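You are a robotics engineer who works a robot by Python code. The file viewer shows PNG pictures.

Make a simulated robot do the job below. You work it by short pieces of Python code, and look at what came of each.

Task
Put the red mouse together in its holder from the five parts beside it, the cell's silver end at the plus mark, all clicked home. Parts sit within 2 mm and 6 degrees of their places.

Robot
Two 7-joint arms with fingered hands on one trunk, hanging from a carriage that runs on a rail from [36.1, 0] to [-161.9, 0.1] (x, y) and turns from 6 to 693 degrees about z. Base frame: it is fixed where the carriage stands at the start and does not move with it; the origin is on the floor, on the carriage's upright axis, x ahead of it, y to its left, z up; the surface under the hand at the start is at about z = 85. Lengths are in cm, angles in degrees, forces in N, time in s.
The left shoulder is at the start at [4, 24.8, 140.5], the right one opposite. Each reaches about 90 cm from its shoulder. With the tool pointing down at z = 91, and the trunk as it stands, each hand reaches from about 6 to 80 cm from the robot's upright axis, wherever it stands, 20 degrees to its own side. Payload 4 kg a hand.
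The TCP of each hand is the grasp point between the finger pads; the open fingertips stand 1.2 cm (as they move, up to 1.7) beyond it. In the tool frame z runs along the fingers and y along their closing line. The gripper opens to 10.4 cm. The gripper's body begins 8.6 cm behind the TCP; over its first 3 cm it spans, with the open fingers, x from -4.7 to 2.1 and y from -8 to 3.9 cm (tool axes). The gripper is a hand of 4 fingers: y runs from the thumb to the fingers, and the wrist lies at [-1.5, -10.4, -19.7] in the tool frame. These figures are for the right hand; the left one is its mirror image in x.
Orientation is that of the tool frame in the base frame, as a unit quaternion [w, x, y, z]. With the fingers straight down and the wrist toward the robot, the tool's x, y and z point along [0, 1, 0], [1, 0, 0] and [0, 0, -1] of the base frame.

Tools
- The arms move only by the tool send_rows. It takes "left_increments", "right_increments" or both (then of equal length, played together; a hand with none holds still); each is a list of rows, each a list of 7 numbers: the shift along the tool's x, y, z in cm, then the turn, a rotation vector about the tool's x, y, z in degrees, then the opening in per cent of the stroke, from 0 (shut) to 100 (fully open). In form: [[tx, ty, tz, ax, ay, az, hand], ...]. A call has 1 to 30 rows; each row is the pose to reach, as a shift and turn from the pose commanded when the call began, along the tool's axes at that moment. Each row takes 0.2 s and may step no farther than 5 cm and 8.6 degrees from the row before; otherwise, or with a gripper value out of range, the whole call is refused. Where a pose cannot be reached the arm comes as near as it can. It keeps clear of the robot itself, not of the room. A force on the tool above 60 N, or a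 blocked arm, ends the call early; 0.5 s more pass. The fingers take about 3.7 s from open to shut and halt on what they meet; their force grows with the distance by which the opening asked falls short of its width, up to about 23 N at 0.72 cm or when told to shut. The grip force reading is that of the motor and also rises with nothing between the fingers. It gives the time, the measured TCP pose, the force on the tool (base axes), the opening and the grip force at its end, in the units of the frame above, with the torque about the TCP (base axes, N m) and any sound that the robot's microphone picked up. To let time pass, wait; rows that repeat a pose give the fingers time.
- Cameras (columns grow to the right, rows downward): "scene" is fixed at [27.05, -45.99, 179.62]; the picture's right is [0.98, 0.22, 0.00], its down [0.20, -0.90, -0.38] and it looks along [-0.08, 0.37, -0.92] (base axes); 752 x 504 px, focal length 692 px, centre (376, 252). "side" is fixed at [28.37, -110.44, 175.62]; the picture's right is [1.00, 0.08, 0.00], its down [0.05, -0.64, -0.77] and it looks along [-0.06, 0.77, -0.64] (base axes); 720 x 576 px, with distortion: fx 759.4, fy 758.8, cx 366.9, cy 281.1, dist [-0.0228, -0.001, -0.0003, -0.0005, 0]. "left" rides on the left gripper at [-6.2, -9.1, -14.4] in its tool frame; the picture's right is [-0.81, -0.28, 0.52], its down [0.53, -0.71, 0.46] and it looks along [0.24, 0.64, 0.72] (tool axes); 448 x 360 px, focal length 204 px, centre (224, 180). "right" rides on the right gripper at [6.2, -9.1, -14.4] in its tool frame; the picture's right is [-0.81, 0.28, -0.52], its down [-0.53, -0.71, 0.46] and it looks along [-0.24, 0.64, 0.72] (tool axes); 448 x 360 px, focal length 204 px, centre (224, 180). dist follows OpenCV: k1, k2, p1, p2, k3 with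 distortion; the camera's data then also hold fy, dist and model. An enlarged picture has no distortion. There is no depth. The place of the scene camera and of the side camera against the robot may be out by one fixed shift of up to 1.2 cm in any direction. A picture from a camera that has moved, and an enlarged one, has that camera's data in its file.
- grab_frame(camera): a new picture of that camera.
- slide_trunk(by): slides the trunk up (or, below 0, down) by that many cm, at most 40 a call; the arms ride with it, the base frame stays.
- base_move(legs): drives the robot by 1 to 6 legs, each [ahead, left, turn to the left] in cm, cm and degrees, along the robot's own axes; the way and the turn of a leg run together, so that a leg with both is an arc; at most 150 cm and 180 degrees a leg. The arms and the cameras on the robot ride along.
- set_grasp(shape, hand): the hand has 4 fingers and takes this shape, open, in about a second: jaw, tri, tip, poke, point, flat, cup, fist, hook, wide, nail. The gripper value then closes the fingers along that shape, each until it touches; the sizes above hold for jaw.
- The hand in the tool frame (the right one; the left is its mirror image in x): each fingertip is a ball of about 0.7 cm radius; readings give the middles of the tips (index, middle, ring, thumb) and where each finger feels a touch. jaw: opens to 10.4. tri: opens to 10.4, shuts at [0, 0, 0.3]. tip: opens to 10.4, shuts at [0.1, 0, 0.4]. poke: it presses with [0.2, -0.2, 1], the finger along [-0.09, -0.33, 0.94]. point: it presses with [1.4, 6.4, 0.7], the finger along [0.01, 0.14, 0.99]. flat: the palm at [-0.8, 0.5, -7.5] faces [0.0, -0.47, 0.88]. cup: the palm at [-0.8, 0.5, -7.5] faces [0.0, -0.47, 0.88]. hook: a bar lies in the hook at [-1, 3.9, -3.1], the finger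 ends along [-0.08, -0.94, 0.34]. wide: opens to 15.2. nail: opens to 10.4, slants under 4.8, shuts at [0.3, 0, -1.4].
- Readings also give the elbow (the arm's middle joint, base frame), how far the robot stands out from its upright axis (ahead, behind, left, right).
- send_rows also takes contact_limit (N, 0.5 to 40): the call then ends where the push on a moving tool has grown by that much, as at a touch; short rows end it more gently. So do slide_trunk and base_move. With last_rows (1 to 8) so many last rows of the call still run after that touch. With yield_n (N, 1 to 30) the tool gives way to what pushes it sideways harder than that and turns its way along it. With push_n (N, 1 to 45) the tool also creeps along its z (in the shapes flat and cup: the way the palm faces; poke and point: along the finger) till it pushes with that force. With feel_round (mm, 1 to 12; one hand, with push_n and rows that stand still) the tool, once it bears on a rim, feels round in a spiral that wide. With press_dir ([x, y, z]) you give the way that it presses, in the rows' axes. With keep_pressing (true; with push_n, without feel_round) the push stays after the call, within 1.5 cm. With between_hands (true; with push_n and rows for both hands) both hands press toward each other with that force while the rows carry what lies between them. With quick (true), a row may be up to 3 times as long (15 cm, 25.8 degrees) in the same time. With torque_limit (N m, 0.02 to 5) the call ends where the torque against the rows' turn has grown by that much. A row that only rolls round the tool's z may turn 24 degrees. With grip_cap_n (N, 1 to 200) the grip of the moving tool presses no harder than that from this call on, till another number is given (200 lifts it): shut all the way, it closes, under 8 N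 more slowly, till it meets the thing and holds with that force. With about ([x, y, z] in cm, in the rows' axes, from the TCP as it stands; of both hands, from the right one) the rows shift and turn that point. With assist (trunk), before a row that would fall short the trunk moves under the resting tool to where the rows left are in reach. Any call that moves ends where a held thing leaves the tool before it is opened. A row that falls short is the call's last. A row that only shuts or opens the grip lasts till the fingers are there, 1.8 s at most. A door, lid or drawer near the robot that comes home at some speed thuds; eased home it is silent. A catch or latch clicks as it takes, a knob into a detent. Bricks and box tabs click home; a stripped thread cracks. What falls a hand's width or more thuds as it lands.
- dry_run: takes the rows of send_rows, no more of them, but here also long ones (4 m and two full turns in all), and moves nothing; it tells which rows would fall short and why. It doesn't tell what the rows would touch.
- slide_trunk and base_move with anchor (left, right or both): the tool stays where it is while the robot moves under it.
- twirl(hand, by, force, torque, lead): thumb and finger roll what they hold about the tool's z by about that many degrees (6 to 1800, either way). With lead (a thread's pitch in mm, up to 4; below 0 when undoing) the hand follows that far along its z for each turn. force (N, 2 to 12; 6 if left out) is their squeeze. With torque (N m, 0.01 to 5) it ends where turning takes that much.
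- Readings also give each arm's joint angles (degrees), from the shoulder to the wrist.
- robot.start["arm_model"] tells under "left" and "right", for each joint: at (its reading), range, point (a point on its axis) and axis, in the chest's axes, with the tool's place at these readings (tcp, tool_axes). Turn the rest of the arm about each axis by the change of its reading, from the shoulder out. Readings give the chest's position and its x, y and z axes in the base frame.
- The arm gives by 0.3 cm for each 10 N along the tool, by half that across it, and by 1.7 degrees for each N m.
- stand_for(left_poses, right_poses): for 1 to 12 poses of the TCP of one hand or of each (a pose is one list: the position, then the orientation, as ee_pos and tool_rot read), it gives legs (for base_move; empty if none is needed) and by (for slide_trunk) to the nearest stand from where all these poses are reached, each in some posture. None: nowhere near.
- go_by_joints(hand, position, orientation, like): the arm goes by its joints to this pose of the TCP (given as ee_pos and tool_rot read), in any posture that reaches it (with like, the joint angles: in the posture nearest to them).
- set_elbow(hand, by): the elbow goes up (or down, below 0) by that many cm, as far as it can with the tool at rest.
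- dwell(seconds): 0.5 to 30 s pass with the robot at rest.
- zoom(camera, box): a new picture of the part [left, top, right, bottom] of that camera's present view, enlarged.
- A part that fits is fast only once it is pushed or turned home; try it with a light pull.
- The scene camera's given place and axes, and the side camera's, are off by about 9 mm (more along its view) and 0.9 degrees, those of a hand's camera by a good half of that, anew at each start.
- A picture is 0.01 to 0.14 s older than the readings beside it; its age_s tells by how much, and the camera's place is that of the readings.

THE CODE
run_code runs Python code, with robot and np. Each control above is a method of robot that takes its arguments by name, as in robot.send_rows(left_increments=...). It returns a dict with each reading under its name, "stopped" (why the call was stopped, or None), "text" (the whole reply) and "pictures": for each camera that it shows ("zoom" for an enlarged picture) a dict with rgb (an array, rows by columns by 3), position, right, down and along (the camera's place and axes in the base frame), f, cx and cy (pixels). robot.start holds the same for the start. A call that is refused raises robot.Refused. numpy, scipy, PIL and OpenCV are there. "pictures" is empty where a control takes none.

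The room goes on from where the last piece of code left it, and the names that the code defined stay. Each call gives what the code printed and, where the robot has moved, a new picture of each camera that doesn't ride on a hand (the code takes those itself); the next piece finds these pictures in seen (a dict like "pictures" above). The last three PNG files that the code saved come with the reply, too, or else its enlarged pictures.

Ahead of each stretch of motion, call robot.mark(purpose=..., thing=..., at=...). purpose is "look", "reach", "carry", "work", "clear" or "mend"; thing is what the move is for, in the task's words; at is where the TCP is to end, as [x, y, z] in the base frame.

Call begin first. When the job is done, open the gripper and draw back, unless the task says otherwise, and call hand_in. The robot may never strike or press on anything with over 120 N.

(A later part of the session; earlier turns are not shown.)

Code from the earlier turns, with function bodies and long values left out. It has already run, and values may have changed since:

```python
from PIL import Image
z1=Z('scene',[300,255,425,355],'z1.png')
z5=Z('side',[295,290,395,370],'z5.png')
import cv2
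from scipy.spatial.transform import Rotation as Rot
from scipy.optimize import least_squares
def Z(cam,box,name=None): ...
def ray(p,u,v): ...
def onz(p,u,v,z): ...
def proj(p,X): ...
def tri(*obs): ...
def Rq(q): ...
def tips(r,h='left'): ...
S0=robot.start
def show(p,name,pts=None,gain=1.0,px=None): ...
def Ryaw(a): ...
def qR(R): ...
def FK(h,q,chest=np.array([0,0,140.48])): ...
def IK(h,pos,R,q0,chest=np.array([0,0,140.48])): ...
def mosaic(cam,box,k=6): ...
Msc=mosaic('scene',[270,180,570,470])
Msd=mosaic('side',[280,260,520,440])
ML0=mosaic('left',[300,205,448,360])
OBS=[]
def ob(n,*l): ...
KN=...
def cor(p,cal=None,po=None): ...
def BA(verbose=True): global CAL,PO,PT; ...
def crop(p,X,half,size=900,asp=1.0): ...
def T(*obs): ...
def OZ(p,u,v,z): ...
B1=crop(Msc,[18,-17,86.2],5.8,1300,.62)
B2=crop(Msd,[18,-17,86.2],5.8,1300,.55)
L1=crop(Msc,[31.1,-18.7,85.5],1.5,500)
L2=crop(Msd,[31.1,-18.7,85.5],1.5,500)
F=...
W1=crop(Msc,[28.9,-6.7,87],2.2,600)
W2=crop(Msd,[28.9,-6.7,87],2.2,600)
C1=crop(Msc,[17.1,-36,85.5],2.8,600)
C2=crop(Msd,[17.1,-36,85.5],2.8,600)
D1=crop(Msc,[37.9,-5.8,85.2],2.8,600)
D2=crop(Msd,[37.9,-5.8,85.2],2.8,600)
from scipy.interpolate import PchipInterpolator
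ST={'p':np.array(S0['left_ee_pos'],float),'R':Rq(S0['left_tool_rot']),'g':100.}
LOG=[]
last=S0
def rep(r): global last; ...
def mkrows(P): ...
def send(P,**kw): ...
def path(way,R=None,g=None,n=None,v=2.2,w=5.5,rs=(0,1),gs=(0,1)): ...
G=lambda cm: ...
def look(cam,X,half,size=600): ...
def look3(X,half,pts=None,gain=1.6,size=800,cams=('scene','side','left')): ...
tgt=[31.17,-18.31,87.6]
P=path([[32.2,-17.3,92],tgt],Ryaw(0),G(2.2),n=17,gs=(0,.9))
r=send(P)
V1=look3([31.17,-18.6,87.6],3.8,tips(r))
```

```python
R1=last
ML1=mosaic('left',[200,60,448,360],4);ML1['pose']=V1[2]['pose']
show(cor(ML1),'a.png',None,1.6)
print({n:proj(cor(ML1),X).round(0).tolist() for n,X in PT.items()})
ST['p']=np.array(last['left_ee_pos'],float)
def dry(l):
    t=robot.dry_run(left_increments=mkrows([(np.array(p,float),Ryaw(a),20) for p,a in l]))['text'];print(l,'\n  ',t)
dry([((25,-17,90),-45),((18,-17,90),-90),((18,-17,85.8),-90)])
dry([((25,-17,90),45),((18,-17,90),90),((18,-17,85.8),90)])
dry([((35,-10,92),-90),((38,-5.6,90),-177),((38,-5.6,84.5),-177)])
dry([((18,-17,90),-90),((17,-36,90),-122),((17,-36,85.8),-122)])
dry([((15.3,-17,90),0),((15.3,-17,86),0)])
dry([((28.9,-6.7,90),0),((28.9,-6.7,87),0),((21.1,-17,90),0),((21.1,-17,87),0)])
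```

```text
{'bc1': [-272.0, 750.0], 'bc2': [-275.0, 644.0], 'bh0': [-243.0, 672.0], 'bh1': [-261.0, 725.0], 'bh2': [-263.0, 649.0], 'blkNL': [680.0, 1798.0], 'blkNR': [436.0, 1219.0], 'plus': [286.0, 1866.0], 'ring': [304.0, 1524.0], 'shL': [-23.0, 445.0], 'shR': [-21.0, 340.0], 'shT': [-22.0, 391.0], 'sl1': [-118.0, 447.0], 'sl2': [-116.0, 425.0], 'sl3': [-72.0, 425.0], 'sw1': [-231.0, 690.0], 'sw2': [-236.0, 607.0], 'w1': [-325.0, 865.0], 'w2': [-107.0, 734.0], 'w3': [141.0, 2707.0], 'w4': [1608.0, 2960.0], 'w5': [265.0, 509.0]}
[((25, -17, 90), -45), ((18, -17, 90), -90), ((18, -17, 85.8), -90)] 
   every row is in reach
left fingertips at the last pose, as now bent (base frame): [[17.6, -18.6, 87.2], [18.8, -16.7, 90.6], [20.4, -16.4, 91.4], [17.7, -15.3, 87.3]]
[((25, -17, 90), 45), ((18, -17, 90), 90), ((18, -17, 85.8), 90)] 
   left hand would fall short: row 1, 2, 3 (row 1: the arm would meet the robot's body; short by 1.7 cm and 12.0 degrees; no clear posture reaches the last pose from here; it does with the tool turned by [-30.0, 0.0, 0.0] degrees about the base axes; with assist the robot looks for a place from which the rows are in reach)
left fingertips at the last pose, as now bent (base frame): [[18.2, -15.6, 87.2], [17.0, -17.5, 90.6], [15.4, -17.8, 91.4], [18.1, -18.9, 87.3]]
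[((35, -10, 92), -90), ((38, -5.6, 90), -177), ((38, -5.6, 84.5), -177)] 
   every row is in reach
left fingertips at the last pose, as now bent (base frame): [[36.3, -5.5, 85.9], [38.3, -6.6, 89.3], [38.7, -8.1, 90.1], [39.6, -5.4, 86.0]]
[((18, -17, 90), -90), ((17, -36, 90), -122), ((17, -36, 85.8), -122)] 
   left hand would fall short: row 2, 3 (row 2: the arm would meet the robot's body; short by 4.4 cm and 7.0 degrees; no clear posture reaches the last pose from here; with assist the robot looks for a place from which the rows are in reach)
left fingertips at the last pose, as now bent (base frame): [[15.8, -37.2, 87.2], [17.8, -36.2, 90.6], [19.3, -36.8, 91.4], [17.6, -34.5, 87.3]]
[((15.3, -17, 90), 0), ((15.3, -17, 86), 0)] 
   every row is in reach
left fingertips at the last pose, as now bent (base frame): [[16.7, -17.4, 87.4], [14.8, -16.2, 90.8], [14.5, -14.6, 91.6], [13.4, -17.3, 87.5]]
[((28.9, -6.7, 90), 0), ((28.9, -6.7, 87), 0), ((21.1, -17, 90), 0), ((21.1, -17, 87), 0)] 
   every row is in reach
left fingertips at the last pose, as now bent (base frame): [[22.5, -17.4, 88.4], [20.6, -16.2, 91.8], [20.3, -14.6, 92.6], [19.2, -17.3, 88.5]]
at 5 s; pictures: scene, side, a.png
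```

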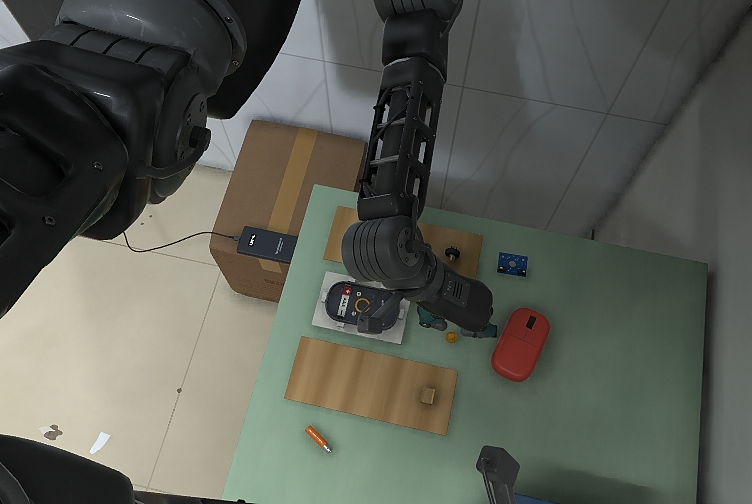

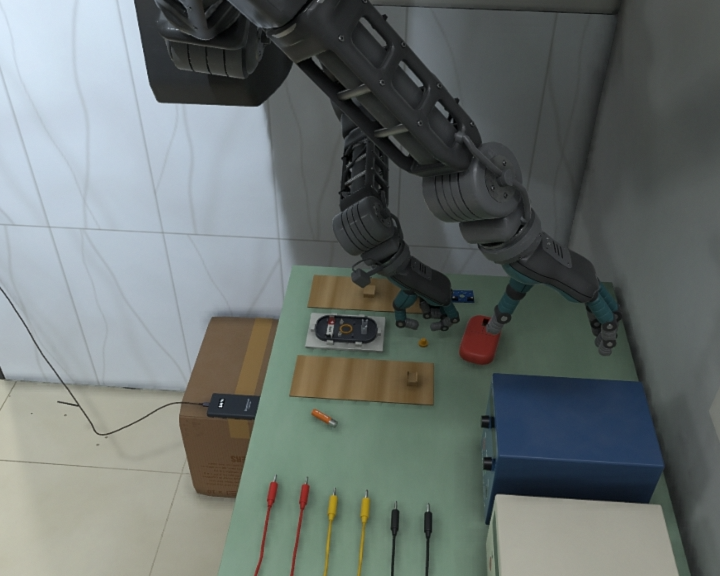

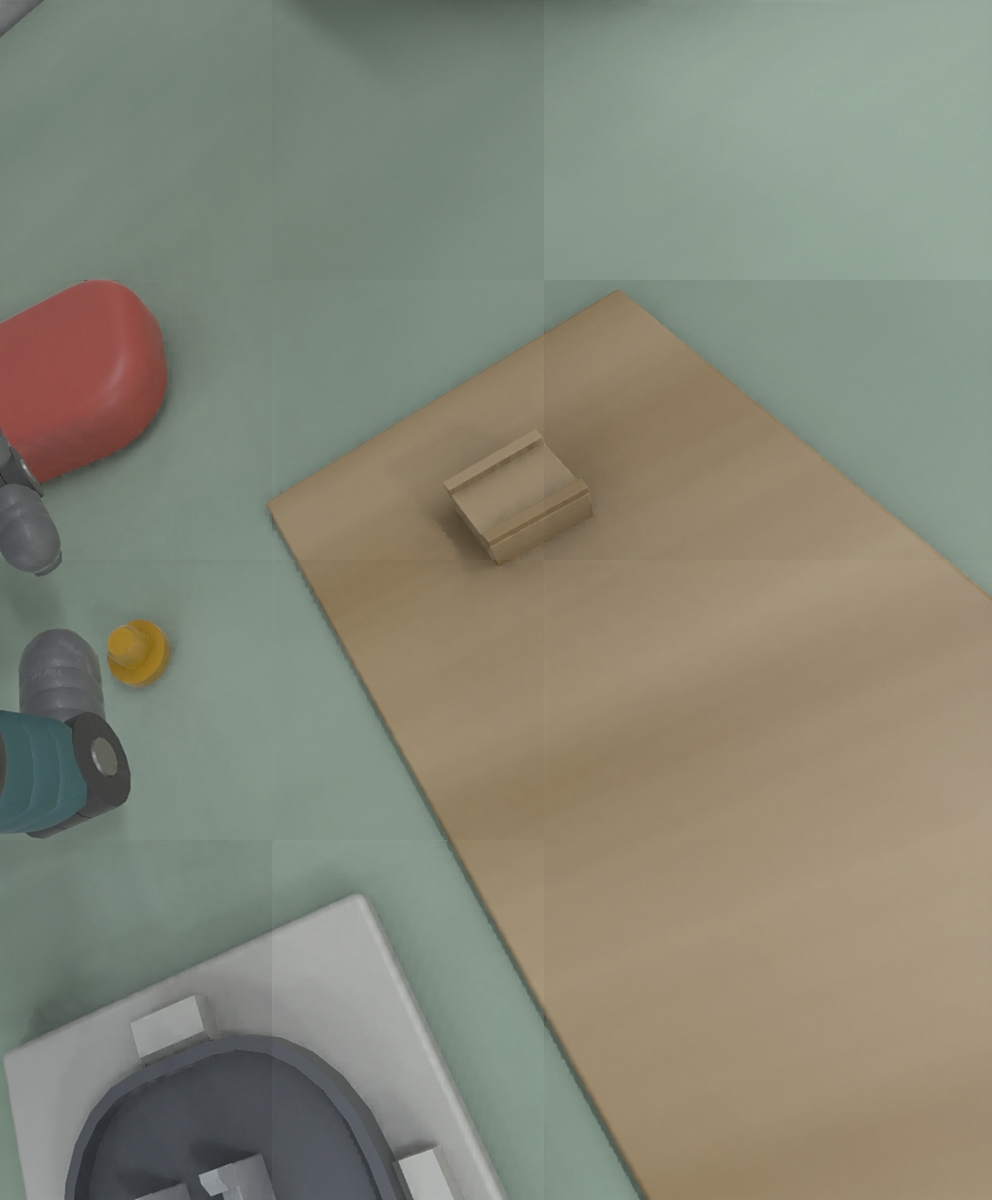

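```python
def ob2(n,*l):
    # re-express crops at a common scale so weights match
    for p,u,v in l:
        f0={'scene':4154.,'side':4556.,'left':900.}[p['cam']];s=min(1,f0/p['f'])
        q={k:p[k] for k in p if k not in('rgb','fy')};q.update(f=p['f']*s,cx=p['cx']*s,cy=p['cy']*s);OBS.append((n,q,u*s,v*s))
ob2('lens0',(L1,275,208),(L2,267,161),(V1[2],479,426))
ob2('w5',(ML1,268,505));ob2('blkR',(z1,573,292),(z5,607,286),(ML1,168,1026))
ob2('i1',(V1[0],585,381),(V1[1],579,285),(V1[2],267,191));ob2('t1',(V1[0],244,297),(V1[1],229,248),(V1[2],341,494))
T1=tips(R1)
KN+=[(T1[0],V1[2],267,191,.06),(T1[3],V1[2],341,494,.06),(T1[0],V1[0],585,381,.08),(T1[3],V1[0],244,297,.08),(T1[0],V1[1],579,285,.08),(T1[3],V1[1],229,248,.08)]
BA();print(T1)
```

```text
{'scene': array([-0.108,  0.108, -0.31 , -0.086, -0.276, -0.321]), 'side': array([-0.225,  0.775,  0.719,  0.081,  0.361, -0.321]), 'left': array([ 0.511,  0.018, -0.665, -0.16 , -0.035, -0.306])} {'p0': array([ 0.023, -0.027,  0.014,  0.036,  0.011, -0.031]), 't4.80': array([-0.02 ,  0.027, -0.018, -0.04 , -0.012,  0.023])}
bc1 [35.849 -4.233 85.117] [0.05 0.08 0.1 ] [(0.7, -0.3), (-0.4, 0.1), (0.3, 0.1)]
bc2 [40.013 -4.017 85.12 ] [0.06 0.08 0.1 ] [(-0.6, -0.1), (0.1, 0.3), (-0.3, -0.4)]
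bh0 [37.999 -5.609 85.117] [0.05 0.08 0.1 ] [(0.5, -0.3), (0.1, -0.0), (0.4, 0.2)]
bh1 [36.459 -4.775 85.121] [0.05 0.08 0.1 ] [(-0.1, -0.3), (0.4, 0.7), (-0.0, 0.2)]
bh2 [39.457 -4.629 85.117] [0.06 0.08 0.1 ] [(0.2, -0.2), (0.5, -0.1), (0.4, 0.2)]
blkNL [ 15.747 -20.525  86.195] [0.06 0.07 0.1 ] [(0.4, 0.2), (-0.4, -0.1)]
blkNR [ 20.523 -20.483  86.195] [0.05 0.07 0.1 ] [(-0.1, -0.1), (0.1, 0.1)]
blkR [ 23.775 -17.143  86.402] [0.05 0.08 0.13] [(0.3, 3.3), (0.5, 0.3), (-1.2, 1.1)]
i1 [ 32.842 -18.531  89.161] [0.04 0.05 0.08] [(0.6, 0.3), (-0.1, -1.2), (0.8, 0.4)]
lens0 [ 31.26  -18.622  86.154] [0.04 0.05 0.09] [(0.2, -0.3), (0.3, -0.6), (0.9, 0.1)]
plus [ 15.542 -15.493  85.925] [0.06 0.08 0.12] [(-0.0, -0.0), (0.0, 0.0)]
ring [ 18.11  -17.082  86.124] [0.05 0.08 0.11] [(0.2, 0.1), (-0.2, -0.0)]
shL [ 38.837 -16.896  87.128] [0.04 0.06 0.08] [(-0.2, -0.2), (0.3, -0.0), (0.1, -0.0)]
shR [ 42.914 -17.902  87.131] [0.05 0.06 0.08] [(-0.2, -0.1), (-0.3, 0.4), (-0.2, -0.2)]
shT [ 40.883 -17.378  87.127] [0.05 0.06 0.08] [(-0.6, -0.7), (-0.5, 0.2), (-0.1, -1.0)]
sl1 [ 41.376 -13.546  87.101] [0.05 0.06 0.09] [(0.1, 0.2), (1.0, -0.2), (0.2, 0.7)]
sl2 [ 42.247 -13.766  87.128] [0.05 0.07 0.09] [(-0.5, 0.1), (0.4, -0.1), (-0.1, -0.0)]
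sl3 [ 40.926 -15.389  87.097] [0.05 0.06 0.09] [(0.3, 0.4), (-0.7, -0.2), (-0.2, -0.1)]
sw1 [36.42  -6.885 85.792] [0.05 0.07 0.1 ] [(0.3, -0.2), (0.5, 0.3), (0.2, 0.4)]
sw2 [39.712 -6.735 85.805] [0.05 0.07 0.1 ] [(0.5, -0.0), (0.1, 0.1), (0.2, 0.4)]
t1 [ 29.554 -18.447  89.235] [0.04 0.05 0.08] [(-0.5, -0.9), (0.3, 0.4), (0.2, -0.5)]
w1 [33.044 -2.126 85.205] [0.06 0.08 0.09] [(-0.1, 0.4), (-0.8, 0.4), (-0.6, -0.1)]
w2 [ 33.053 -11.01   85.201] [0.05 0.07 0.09] [(-0.6, 0.7), (-0.8, -0.9), (-0.4, -0.5)]
w3 [ 10.655 -11.103  85.199] [0.06 0.08 0.09] [(-0.4, 0.1), (0.3, -0.2)]
w4 [ 10.658 -23.134  85.203] [0.06 0.07 0.09] [(-0.2, -0.3), (0.2, 0.3)]
w5 [ 33.073 -23.079  85.196] [0.05 0.05 0.09] [(-0.7, 0.1), (-0.7, 0.4), (-1.2, -1.0)]
KN [-0.2  0.3  2.1 -0.3  0.  -0.9  0.  -0.1 -0.5  0.3  1.4 -0.4 -0.8 -0.6  0.2  0.1 -0.2  0.9  0.5  0.2  0.2  0.3 -0.3  0.  -0.1 -0.  -0.  -0.5 -0.3 -0.5  0.2
 -0.1]
[[ 32.82 -18.53  89.17]
 [ 30.91 -17.32  92.6 ]
 [ 30.75 -15.67  93.4 ]
 [ 29.56 -18.42  89.23]]
at 5 s; pictures: none, as the robot has not moved
```

```python
r=send(path([[31.37,-18.31,84.76]],g=G(1.7),n=6),contact_limit=3)
print(tips(r))
V2=look3([31.26,-18.6,86],2.6,tips(r)[[0,3]])
```

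```text
t 6.5 stop: None | pos [31.05, -18.49, 84.71] cmd [ 31.37 -18.31  84.76] rot err [0. 0. 0.] F [-0.9, 0.3, 0.7] M [0.03, -0.05, -0.06] w 1.89 gf 0.0
    left_fingertips: [[-0.33, 1.64, -1.4], [0.97, -0.38, -4.72], [2.51, -0.66, -5.53], [-0.14, -1.68, -1.52]] | left_joint angles: [23.8, -7.7, -88.7, 74.1, -13.5, -81.8, 90.7] | left_elbow: [16.97, 17.2, 111.57] | left joints allow a turn about the tool's z of: [90.0, 0.0] | chest position: [-0.03, 0.01, 140.51]
[[ 32.69 -18.82  86.11]
 [ 30.67 -17.52  89.43]
 [ 30.39 -15.98  90.24]
 [ 29.37 -18.63  86.23]]
at 7 s; pictures: scene, side, a.png, b.png, c.png
```

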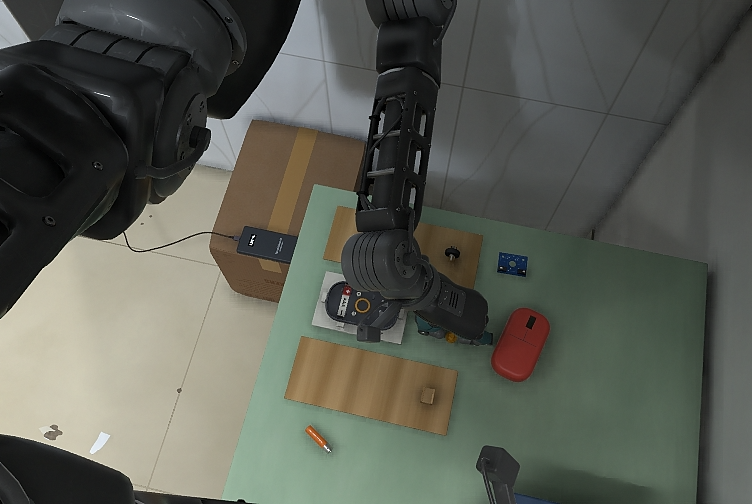

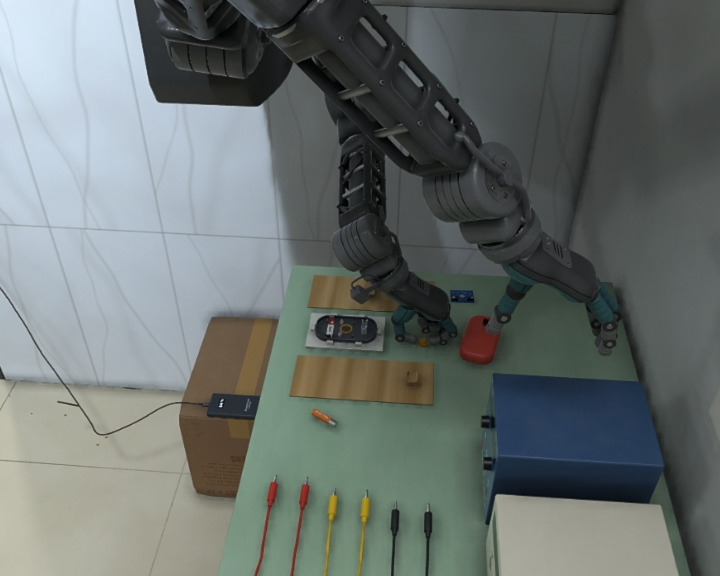

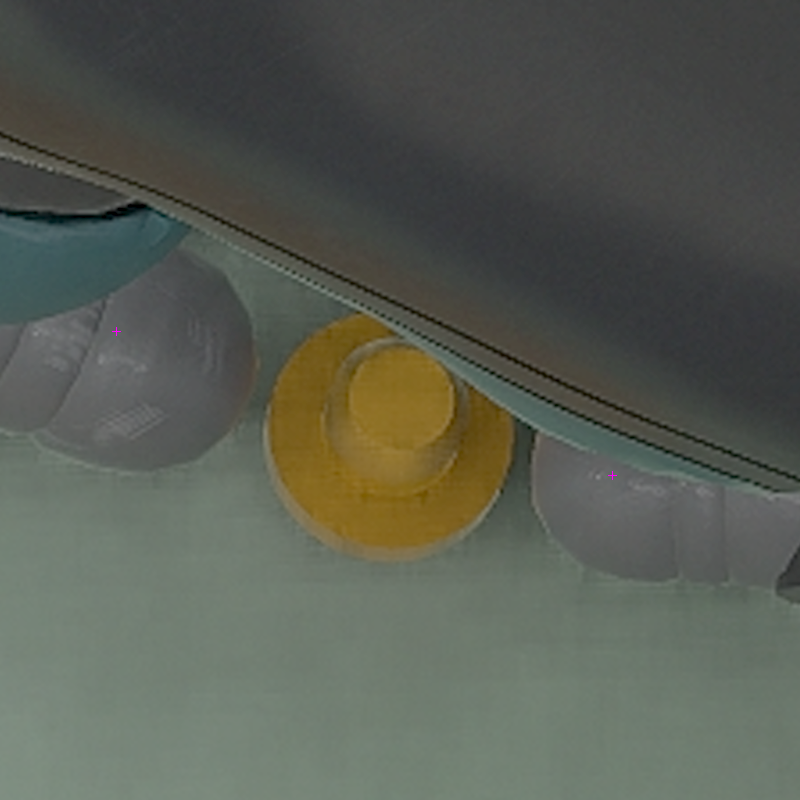

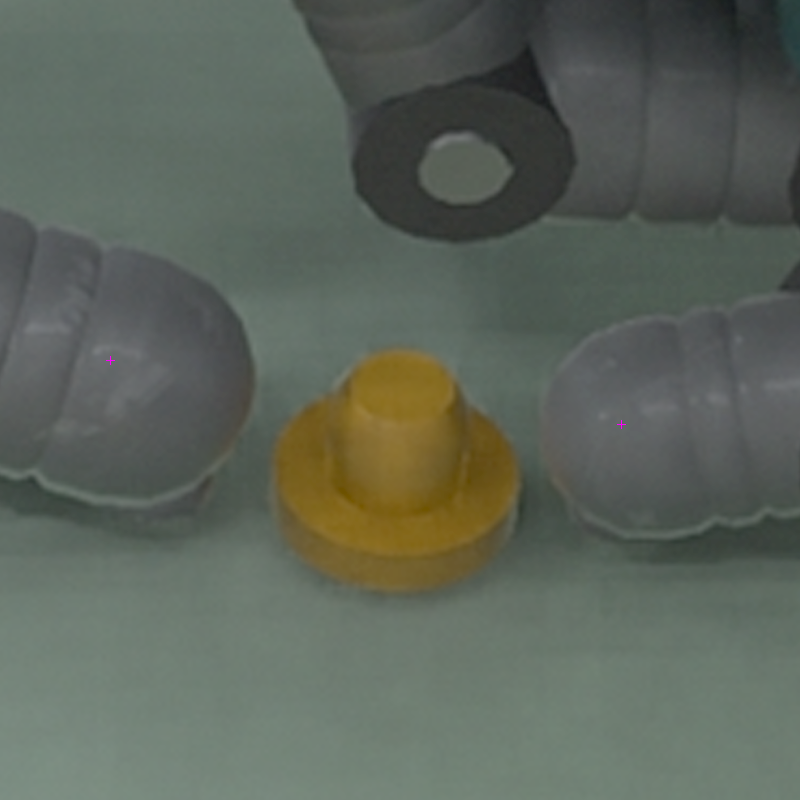

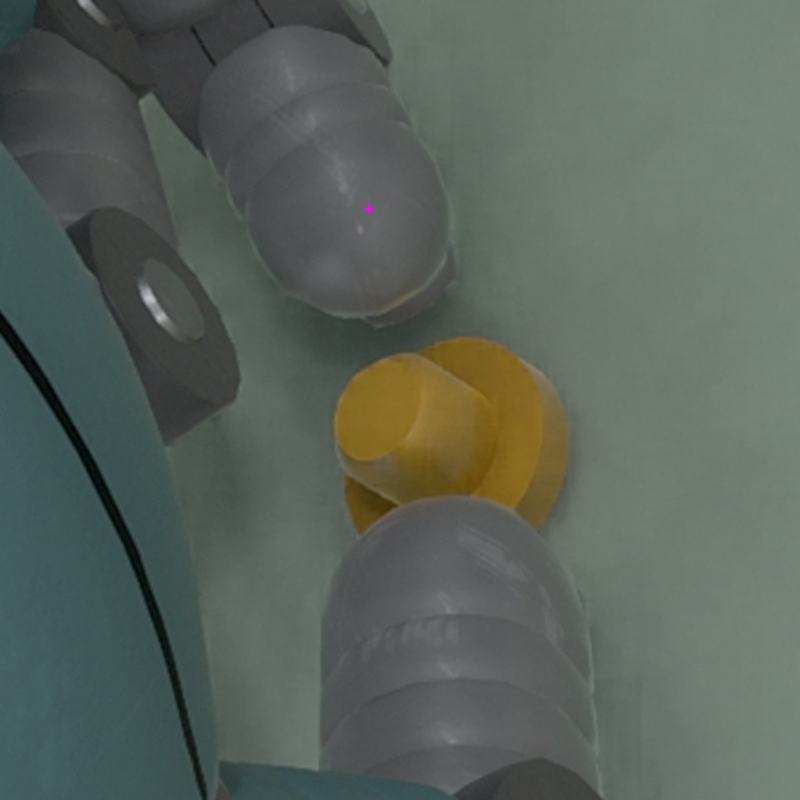

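```python
print('thumb',T((V2[0],138,353),(V2[1],132,380)),'index',T((V2[0],640,474),(V2[1],650,429)),'lens',T((V2[0],402,398),(V2[1],402,386)))
print(V2[2]['position']-np.array(last['left_ee_pos']),V2[2]['position']-ST['p'],V2[2]['right'],V1[2]['right'],ML0['right'],last['left_tool_rot'])
```

```text
thumb (array([ 29.526, -18.715,  86.147]), [0.011, 0.011]) index (array([ 32.875, -18.74 ,  86.009]), [0.008, 0.008]) lens (array([ 31.264, -18.63 ,  86.155]), [0.001, 0.001])
[-8.95 -6.04 14.31] [-9.27 -6.22 14.26] [-0.275 -0.81  -0.518] [-0.275 -0.811 -0.517] [-0.274 -0.809 -0.519] [0.0, 0.707, 0.707, 0.0]
at 7 s; pictures: none, as the robot has not moved
```

```python
from scipy.ndimage import map_coordinates,gaussian_filter
def circ(p,u,v,rad,a0,a1,band=14,fix=None):
    lab=gaussian_filter(cv2.cvtColor(p['rgb'],cv2.COLOR_RGB2LAB).astype(float)*[.5,1.5,1.5],(1.5,1.5,0));E=[]
    for a in np.radians(np.linspace(a0,a1,50)):
        rr=np.arange(rad-band,rad+band,.5);x=u+rr*np.cos(a);y=v+rr*np.sin(a)
        pr=np.stack([map_coordinates(lab[...,k],[y-.5,x-.5],order=1) for k in range(3)],1)
        i=np.argmax(np.linalg.norm(np.gradient(pr,axis=0),axis=1));E.append((x[i],y[i]))
    E=np.array(E)
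    s=least_squares(lambda c:np.r_[np.hypot(*(E-c[:2]).T)-c[2],0 if fix is None else 30*(c[2]-fix)],[u,v,rad],loss='soft_l1')
    return s.x
for nm,V,L in [('V1',V1,[((244,297,80,-60,120),(229,248,82,-90,40)),((585,381,75,80,210),(579,285,75,140,280))]),('V2',V2,[((138,353,118,-60,120),(132,380,122,-90,40)),((640,474,108,80,200),(650,429,109,140,280))])]:
    for s_,d_ in L:
        c1=circ(V[0],*s_);c2=circ(V[1],*d_);print(nm,c1,c2,T((V[0],*c1[:2]),(V[1],*c2[:2])))
        c1=circ(V[0],*s_,fix=s_[2]);c2=circ(V[1],*d_,fix=d_[2]);print('  fixed',c1,c2,T((V[0],*c1[:2]),(V[1],*c2[:2])))
# lens in the hand camera -> camera shift
for V,uv in [(V1,(479,426)),(V2,(379,408))]:
    q=cor(V[2]);o,d=ray(q,*uv);print(o,d,OZ(V[2],*uv,86.154))
print('rivet shift in side', OZ(V1[1],458,101,92),OZ(V2[1],465,169,92-2.92))
```

```text
V1 [240.636 295.144  83.052] [226.645 248.495  84.319] (array([ 29.529, -18.46 ,  89.253]), [0.005, 0.005])
  fixed [243.844 297.136  80.015] [229.161 247.502  82.004] (array([ 29.556, -18.484,  89.289]), [0.01, 0.01])
V1 [583.488 380.763  74.757] [583.275 288.343  77.953] (array([ 32.857, -18.49 ,  89.035]), [0.036, 0.036])
  fixed [583.731 380.608  75.   ] [580.002 286.6    75.003] (array([ 32.841, -18.497,  89.062]), [0.02, 0.02])
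V2 [140.261 356.326 115.981] [131.897 376.477 121.819] (array([ 29.533, -18.755,  86.217]), [0.02, 0.02])
  fixed [137.79  355.257 117.991] [131.703 376.537 122.   ] (array([ 29.524, -18.749,  86.211]), [0.013, 0.013])
V2 [641.193 470.238 110.438] [653.863 429.955 113.917] (array([ 32.892, -18.7  ,  85.962]), [0.019, 0.019])
  fixed [638.765 471.922 108.002] [648.319 427.62  109.005] (array([ 32.865, -18.728,  86.009]), [0.007, 0.007])
[ 21.742 -24.91  102.2  ] [ 0.484  0.32  -0.815] [ 31.273 -18.604  86.154]
[ 21.518 -25.096  99.229] [ 0.551  0.375 -0.745] [ 31.18  -18.516  86.154]
rivet shift in side [ 31.552 -19.24   92.   ] [ 31.522 -19.651  89.08 ]
at 7 s; pictures: none, as the robot has not moved
```

```python
p=ST['p']+[0.03,0.1,0.24];R=ST['R']
r=send([(p,R,G(1.7)),(p,R,G(1.4)),(p,R,0),(p,R,0)],grip_cap_n=5)
print(tips(r))
V3=look3([31.26,-18.6,86],2.6)
```

```text
t 8.6 stop: None | pos [31.26, -18.33, 84.88] cmd [ 31.4  -18.21  85.  ] rot err [0. 0. 0.] F [-0.2, 0.2, 1.8] M [-0.04, 0.02, -0.01] w 0.33 gf 2.9
    left_mean force: [0.12, 0.13, 0.95] | left_fingertips: [[-0.42, 0.74, -1.28], [0.86, -0.37, -5.31], [2.49, -0.76, -6.09], [-0.28, -1.17, -1.49]] | left_touch: [[-0.28, 0.22, -0.97], -, -, [-0.19, -0.63, -1.03]] | left_joint angles: [23.9, -7.4, -88.5, 74.9, -13.5, -82.2, 90.4] | left_elbow: [16.84, 17.37, 111.47] | left joints allow a turn about the tool's z of: [90.0, 0.0] | chest position: [-0.03, 0.01, 140.51]
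[[ 32.   -18.75  86.16]
 [ 30.89 -17.47  90.19]
 [ 30.5  -15.84  90.97]
 [ 30.09 -18.61  86.37]]
at 9 s; pictures: scene, side, a.png, b.png, c.png
```

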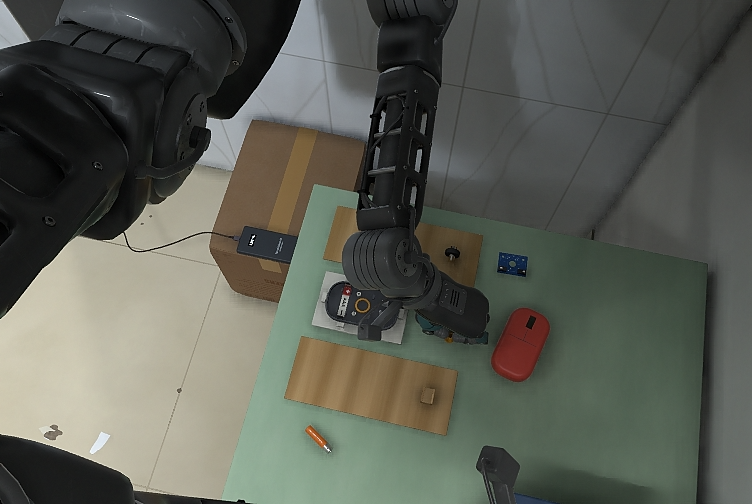

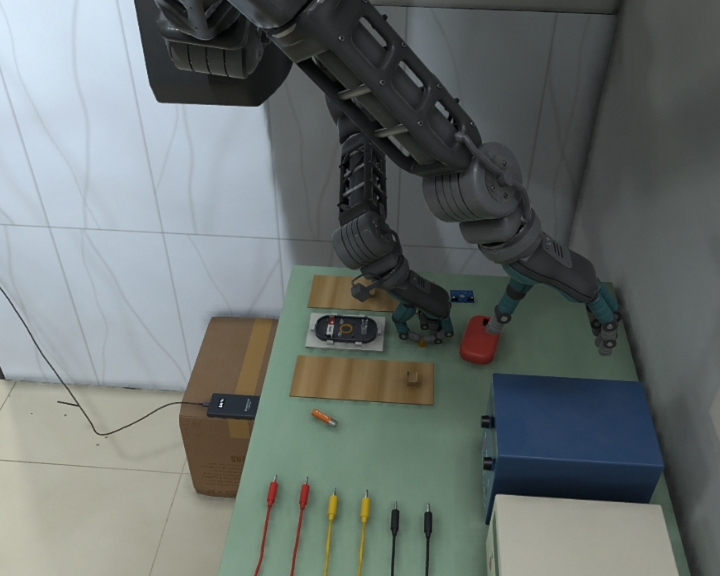

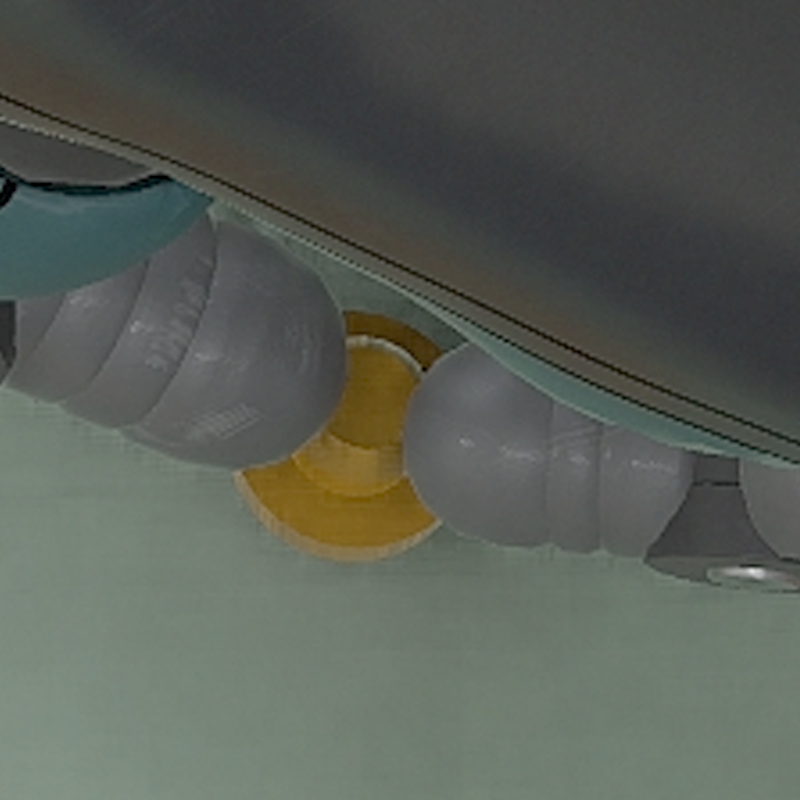

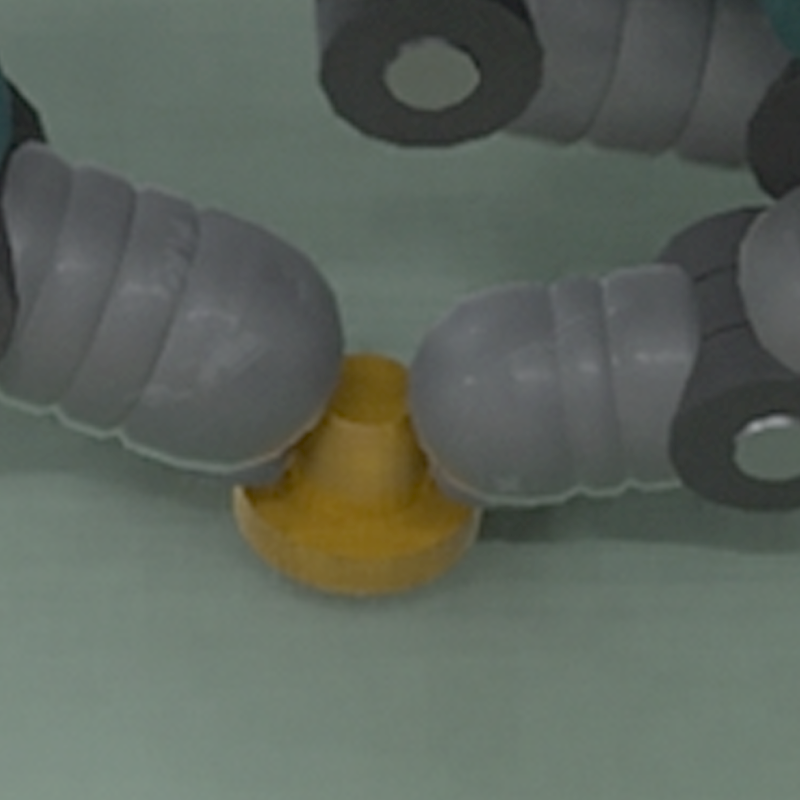

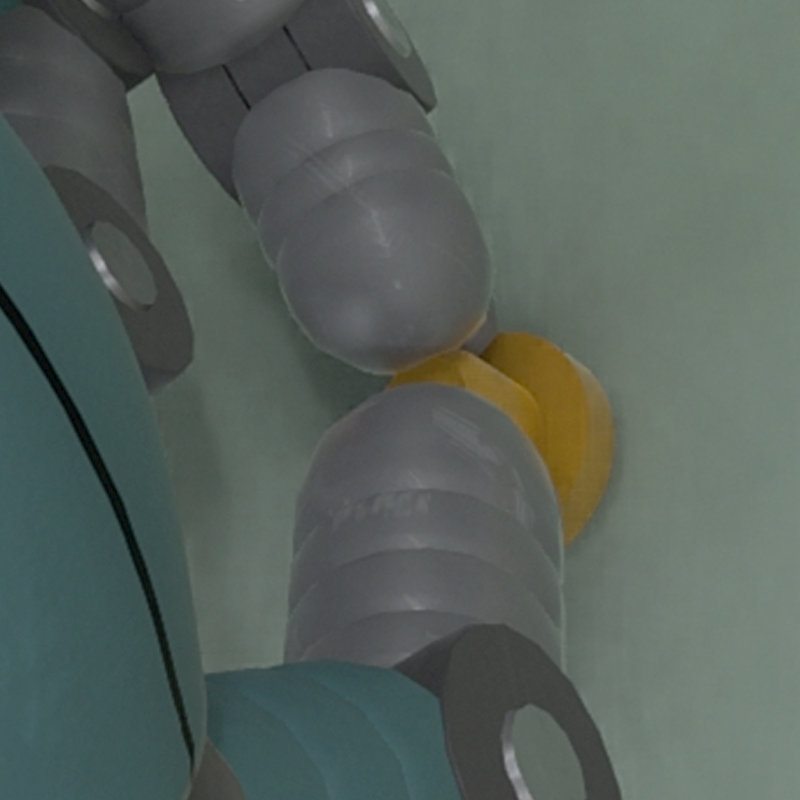

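```python
robot.mark(purpose='carry',thing='lens',at=[18.5,-17.4,86.0])
r=send(path([ST['p']+[0,0,1.2]],n=4))
V4=look3([31.0,-18.6,87],2.6)
```

```text
t 9.8 stop: None | pos [31.28, -18.19, 86.17] cmd [ 31.4  -18.21  86.2 ] rot err [0. 0. 0.] F [0.2, 0.6, 0.6] M [0.0, -0.04, -0.01] w 0.27 gf 2.9
    left_fingertips: [[-0.42, 0.74, -1.28], [0.81, -0.32, -5.41], [2.42, -0.59, -6.24], [-0.28, -1.17, -1.49]] | left_touch: [[-0.33, 0.21, -0.9], -, -, [-0.3, -0.73, -0.81]] | left_joint angles: [25.0, -6.9, -89.1, 77.2, -12.2, -84.1, 90.3] | left_elbow: [17.54, 17.96, 111.84] | left joints allow a turn about the tool's z of: [90.0, 0.0] | chest position: [-0.03, 0.02, 140.51]
at 10 s; pictures: scene, side, a.png, b.png, c.png
```

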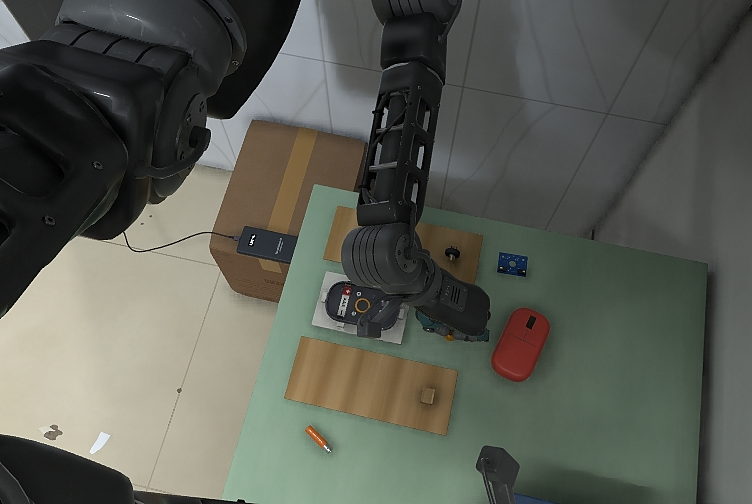

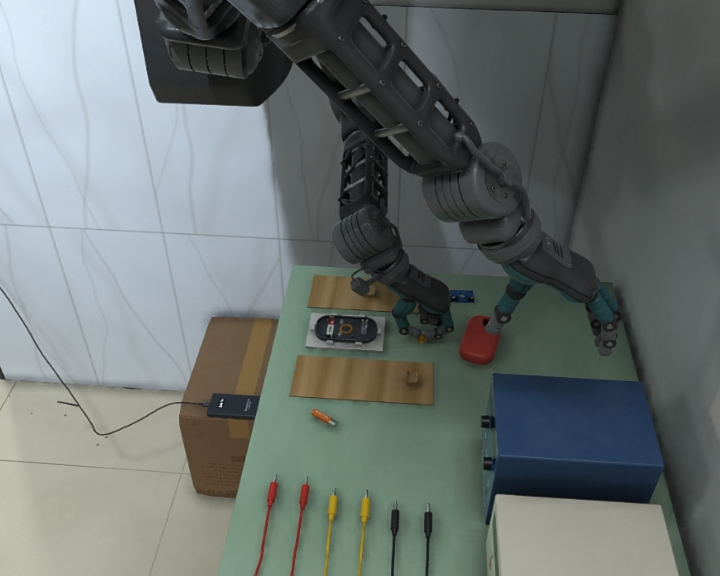

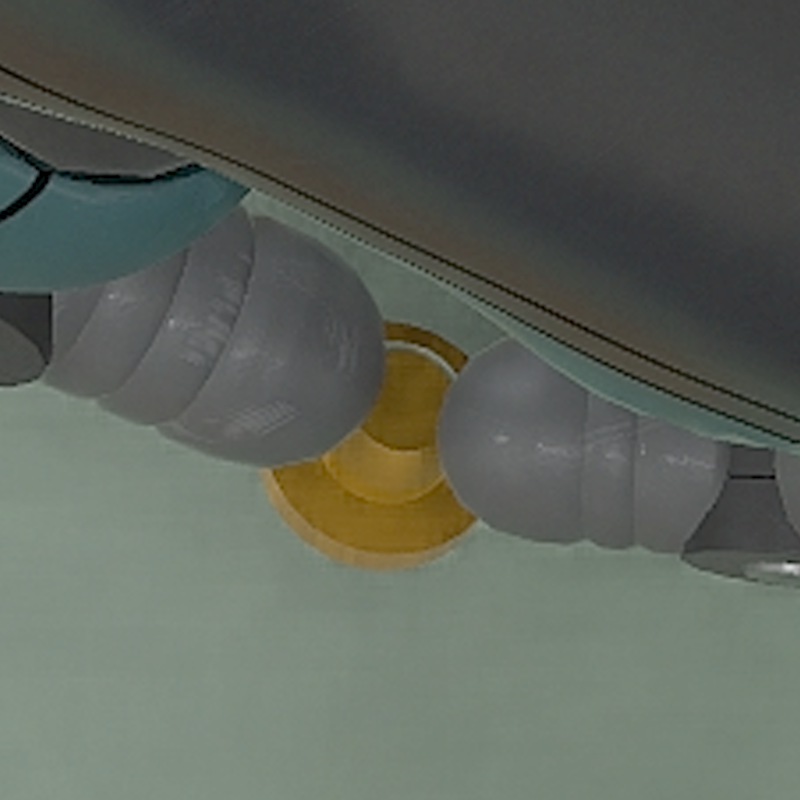

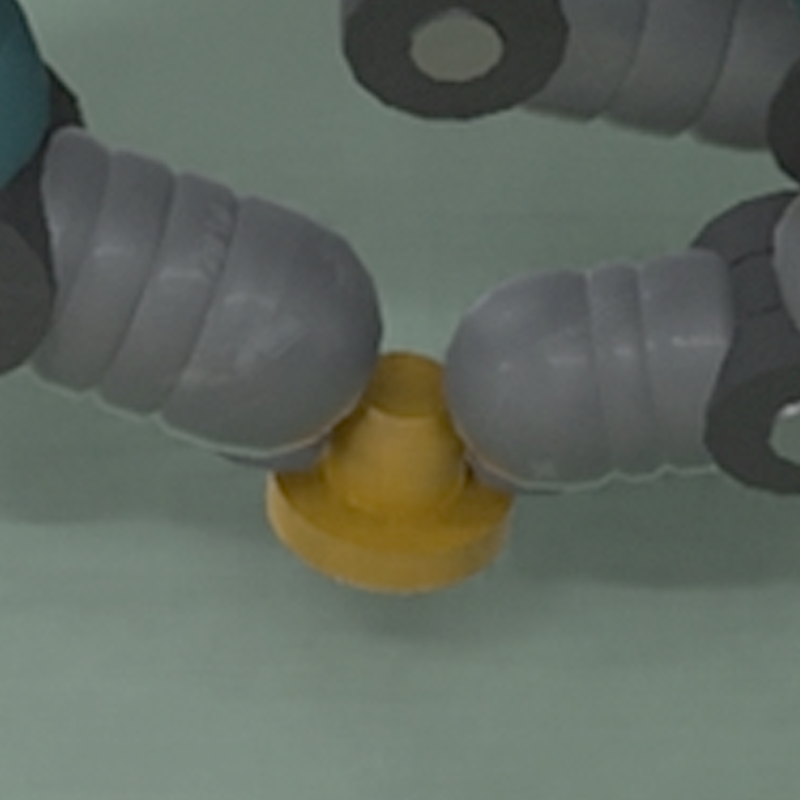

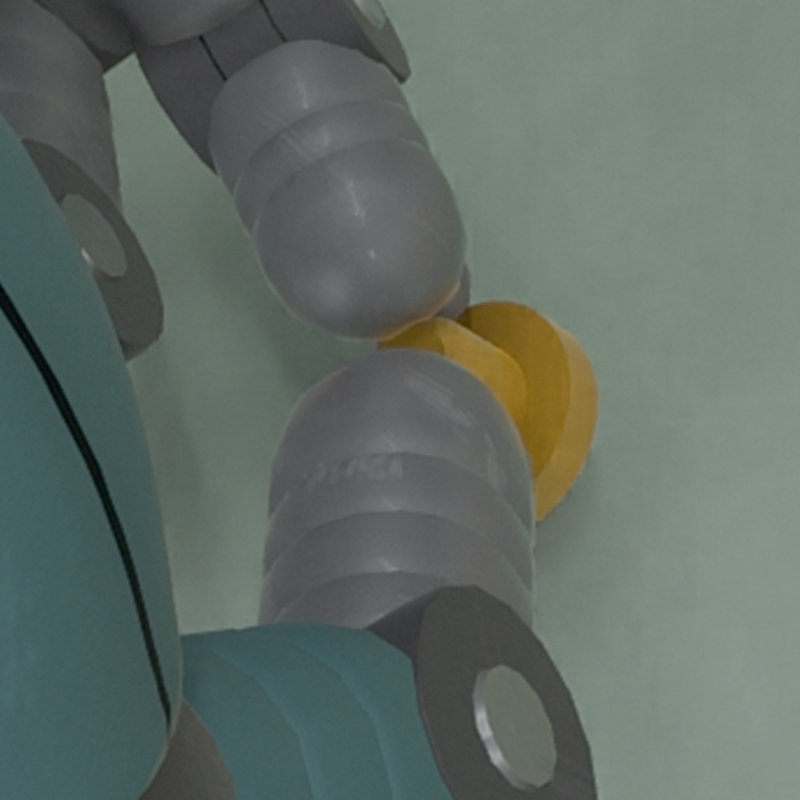

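```python
def handpic():
    p=Z('left',[195,185,269.67,245]);p['cam']='left';p['pose']='t%.2f'%last['time'];return p
h0=handpic()
rep(robot.dwell(seconds=1.0))
h1=handpic()
V5=look3([31.0,-18.6,87],2.6)
Image.fromarray(np.hstack([h0['rgb'],h1['rgb'],np.clip(128+3*(h1['rgb'].astype(int)-h0['rgb']),0,255).astype(np.uint8)])).save('c.png')
```

```text
t 10.8 stop: None | pos [31.28, -18.19, 86.17] cmd [ 31.4  -18.21  86.2 ] rot err [0. 0. 0.] F [0.2, 0.6, 0.9] M [-0.01, 0.01, 0.01] w 0.27 gf 2.7
    left_mean force: [-0.3, -0.22, -0.07] | left_fingertips: [[-0.42, 0.74, -1.28], [0.81, -0.32, -5.41], [2.42, -0.59, -6.24], [-0.28, -1.17, -1.49]] | left_touch: [[-0.29, 0.19, -0.78], -, -, [-0.27, -0.72, -0.79]] | left_joint angles: [25.0, -7.0, -89.1, 77.1, -12.2, -84.1, 90.3] | left_elbow: [17.52, 17.77, 111.72] | chest position: [-0.03, 0.02, 140.51]
at 11 s; pictures: scene, side, a.png, b.png, c.png
```

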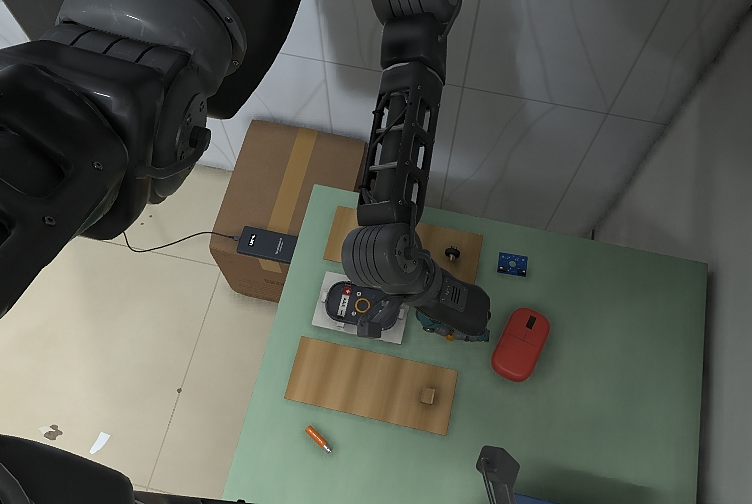

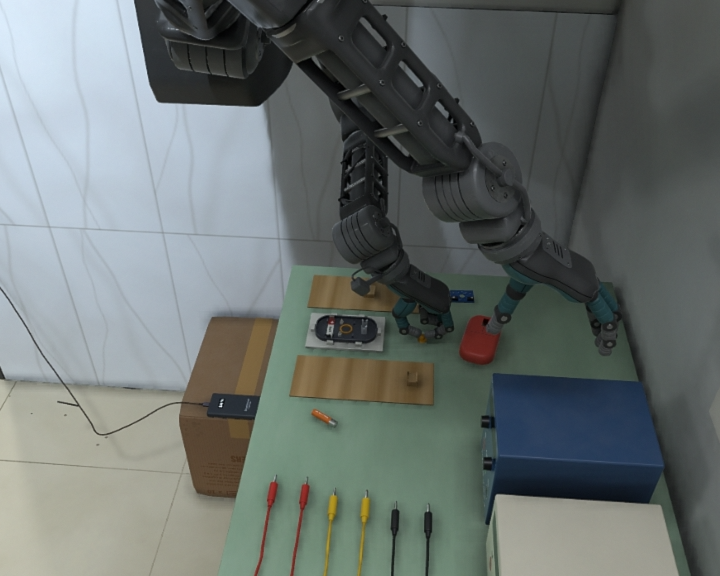

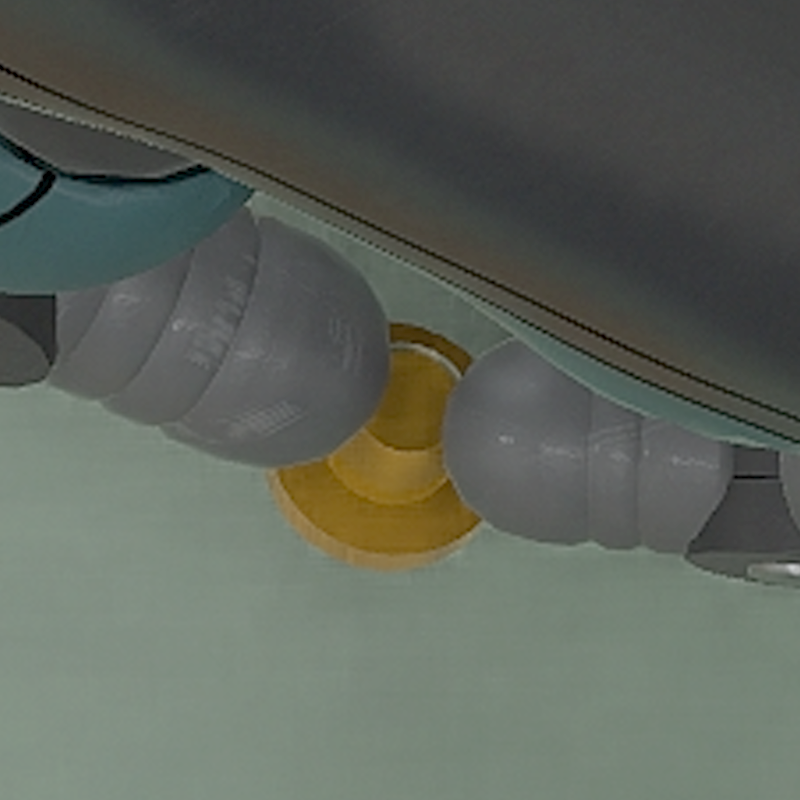

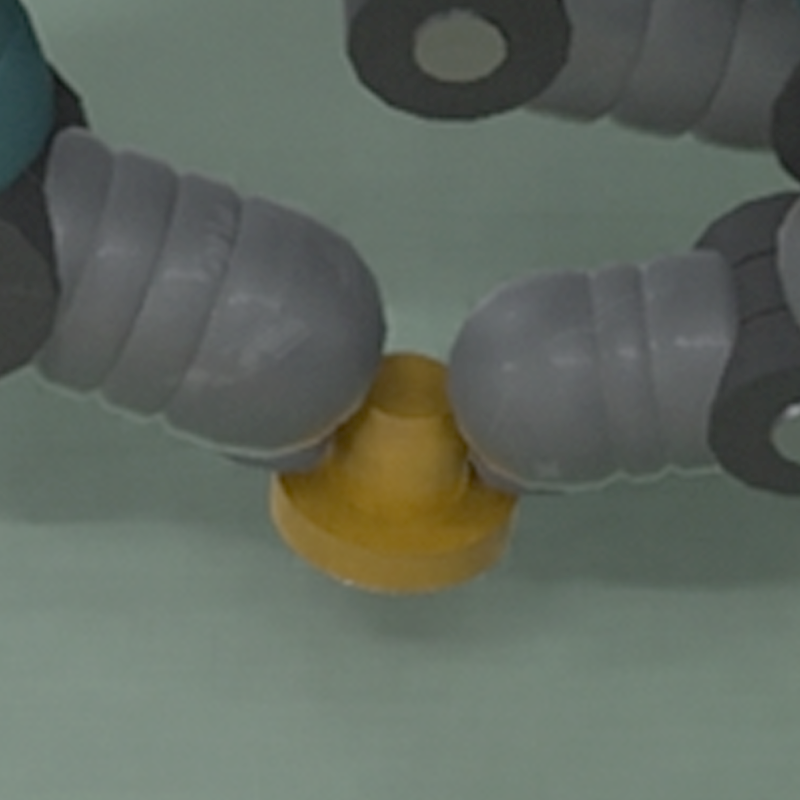

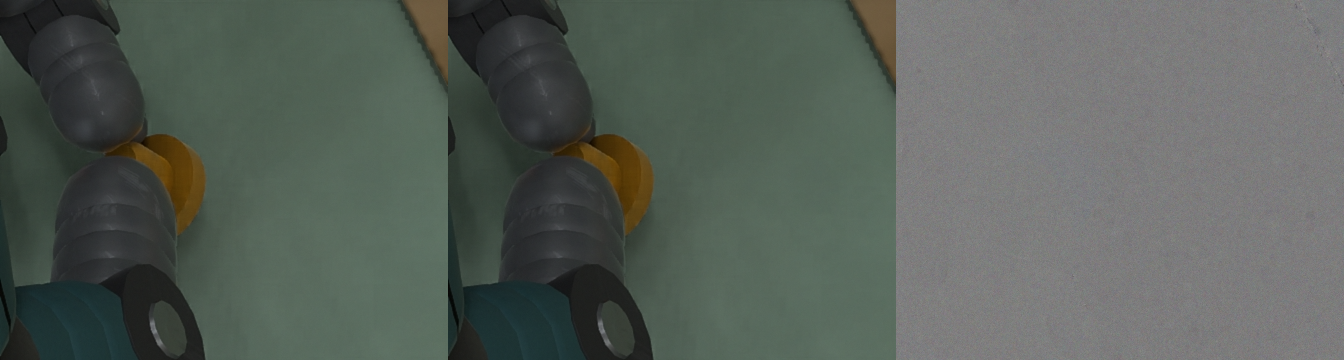

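```python
top=T((V5[0],404,398),(V5[1],406,385));fl=T((V5[0],391,439),(V5[1],395,470));print(top,fl)
def circle3(c,n,r,k=48):
    n=np.array(n,float)/np.linalg.norm(n);a=np.cross(n,[1,0,0.01] if abs(n[0])<.9 else [0,1,0]);a/=np.linalg.norm(a);b=np.cross(n,a)
    t=np.linspace(0,2*np.pi,k,endpoint=False);return np.array(c)+r*(np.outer(np.cos(t),a)+np.outer(np.sin(t),b))
def dots(p,name,X,gain=1.6,X2=None):
    q=cor(p) if 'fixed' not in p else p;im=show(q,None,None,gain)
    for XX,col in((X,(255,0,255)),(X2,(0,255,255))):
        if XX is None: continue
        for u,v in proj(q,XX):
            if abs(u)<5000 and abs(v)<5000: cv2.circle(im,(int(round((u-.5)*8)),int(round((v-.5)*8))),9,col,-1,cv2.LINE_AA,3)
    if name: Image.fromarray(im).save(name)
    return im
def lensm(b,n): return np.vstack([circle3(b,n,.8),circle3(b+.4*n,n,.8),circle3(b+1.16*n,n,.35,24)])
ax=(top[0]-fl[0]);print(np.linalg.norm(ax));ax/=np.linalg.norm(ax);lb=fl[0]-.4*ax;print(ax,lb)
Image.fromarray(np.hstack([dots(p,None,lensm(lb,ax))[200:650,200:650] for p in V5])).save('a.png')
ML5=mosaic('left',[200,110,400,360],4);ML5['pose']=V5[2]['pose']
show(cor(ML5),'b.png',[PT['w5'],PT['blkR']],1.6)
Image.fromarray(np.hstack([show(crop(m,[33,-32,85.2],2,400),None) for m in (Msc,Msd)]+[show(crop(m,[23.8,-17.1,86.2],2,400),None) for m in (Msc,Msd)])).save('c.png')
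```

```text
(array([ 31.023, -18.63 ,  87.165]), [0.007, 0.007]) (array([ 31.006, -18.718,  86.483]), [0.008, 0.008])
0.688547424389819
[0.025 0.128 0.992] [ 30.996 -18.769  86.086]
at 11 s; pictures: a.png, b.png, c.png
```

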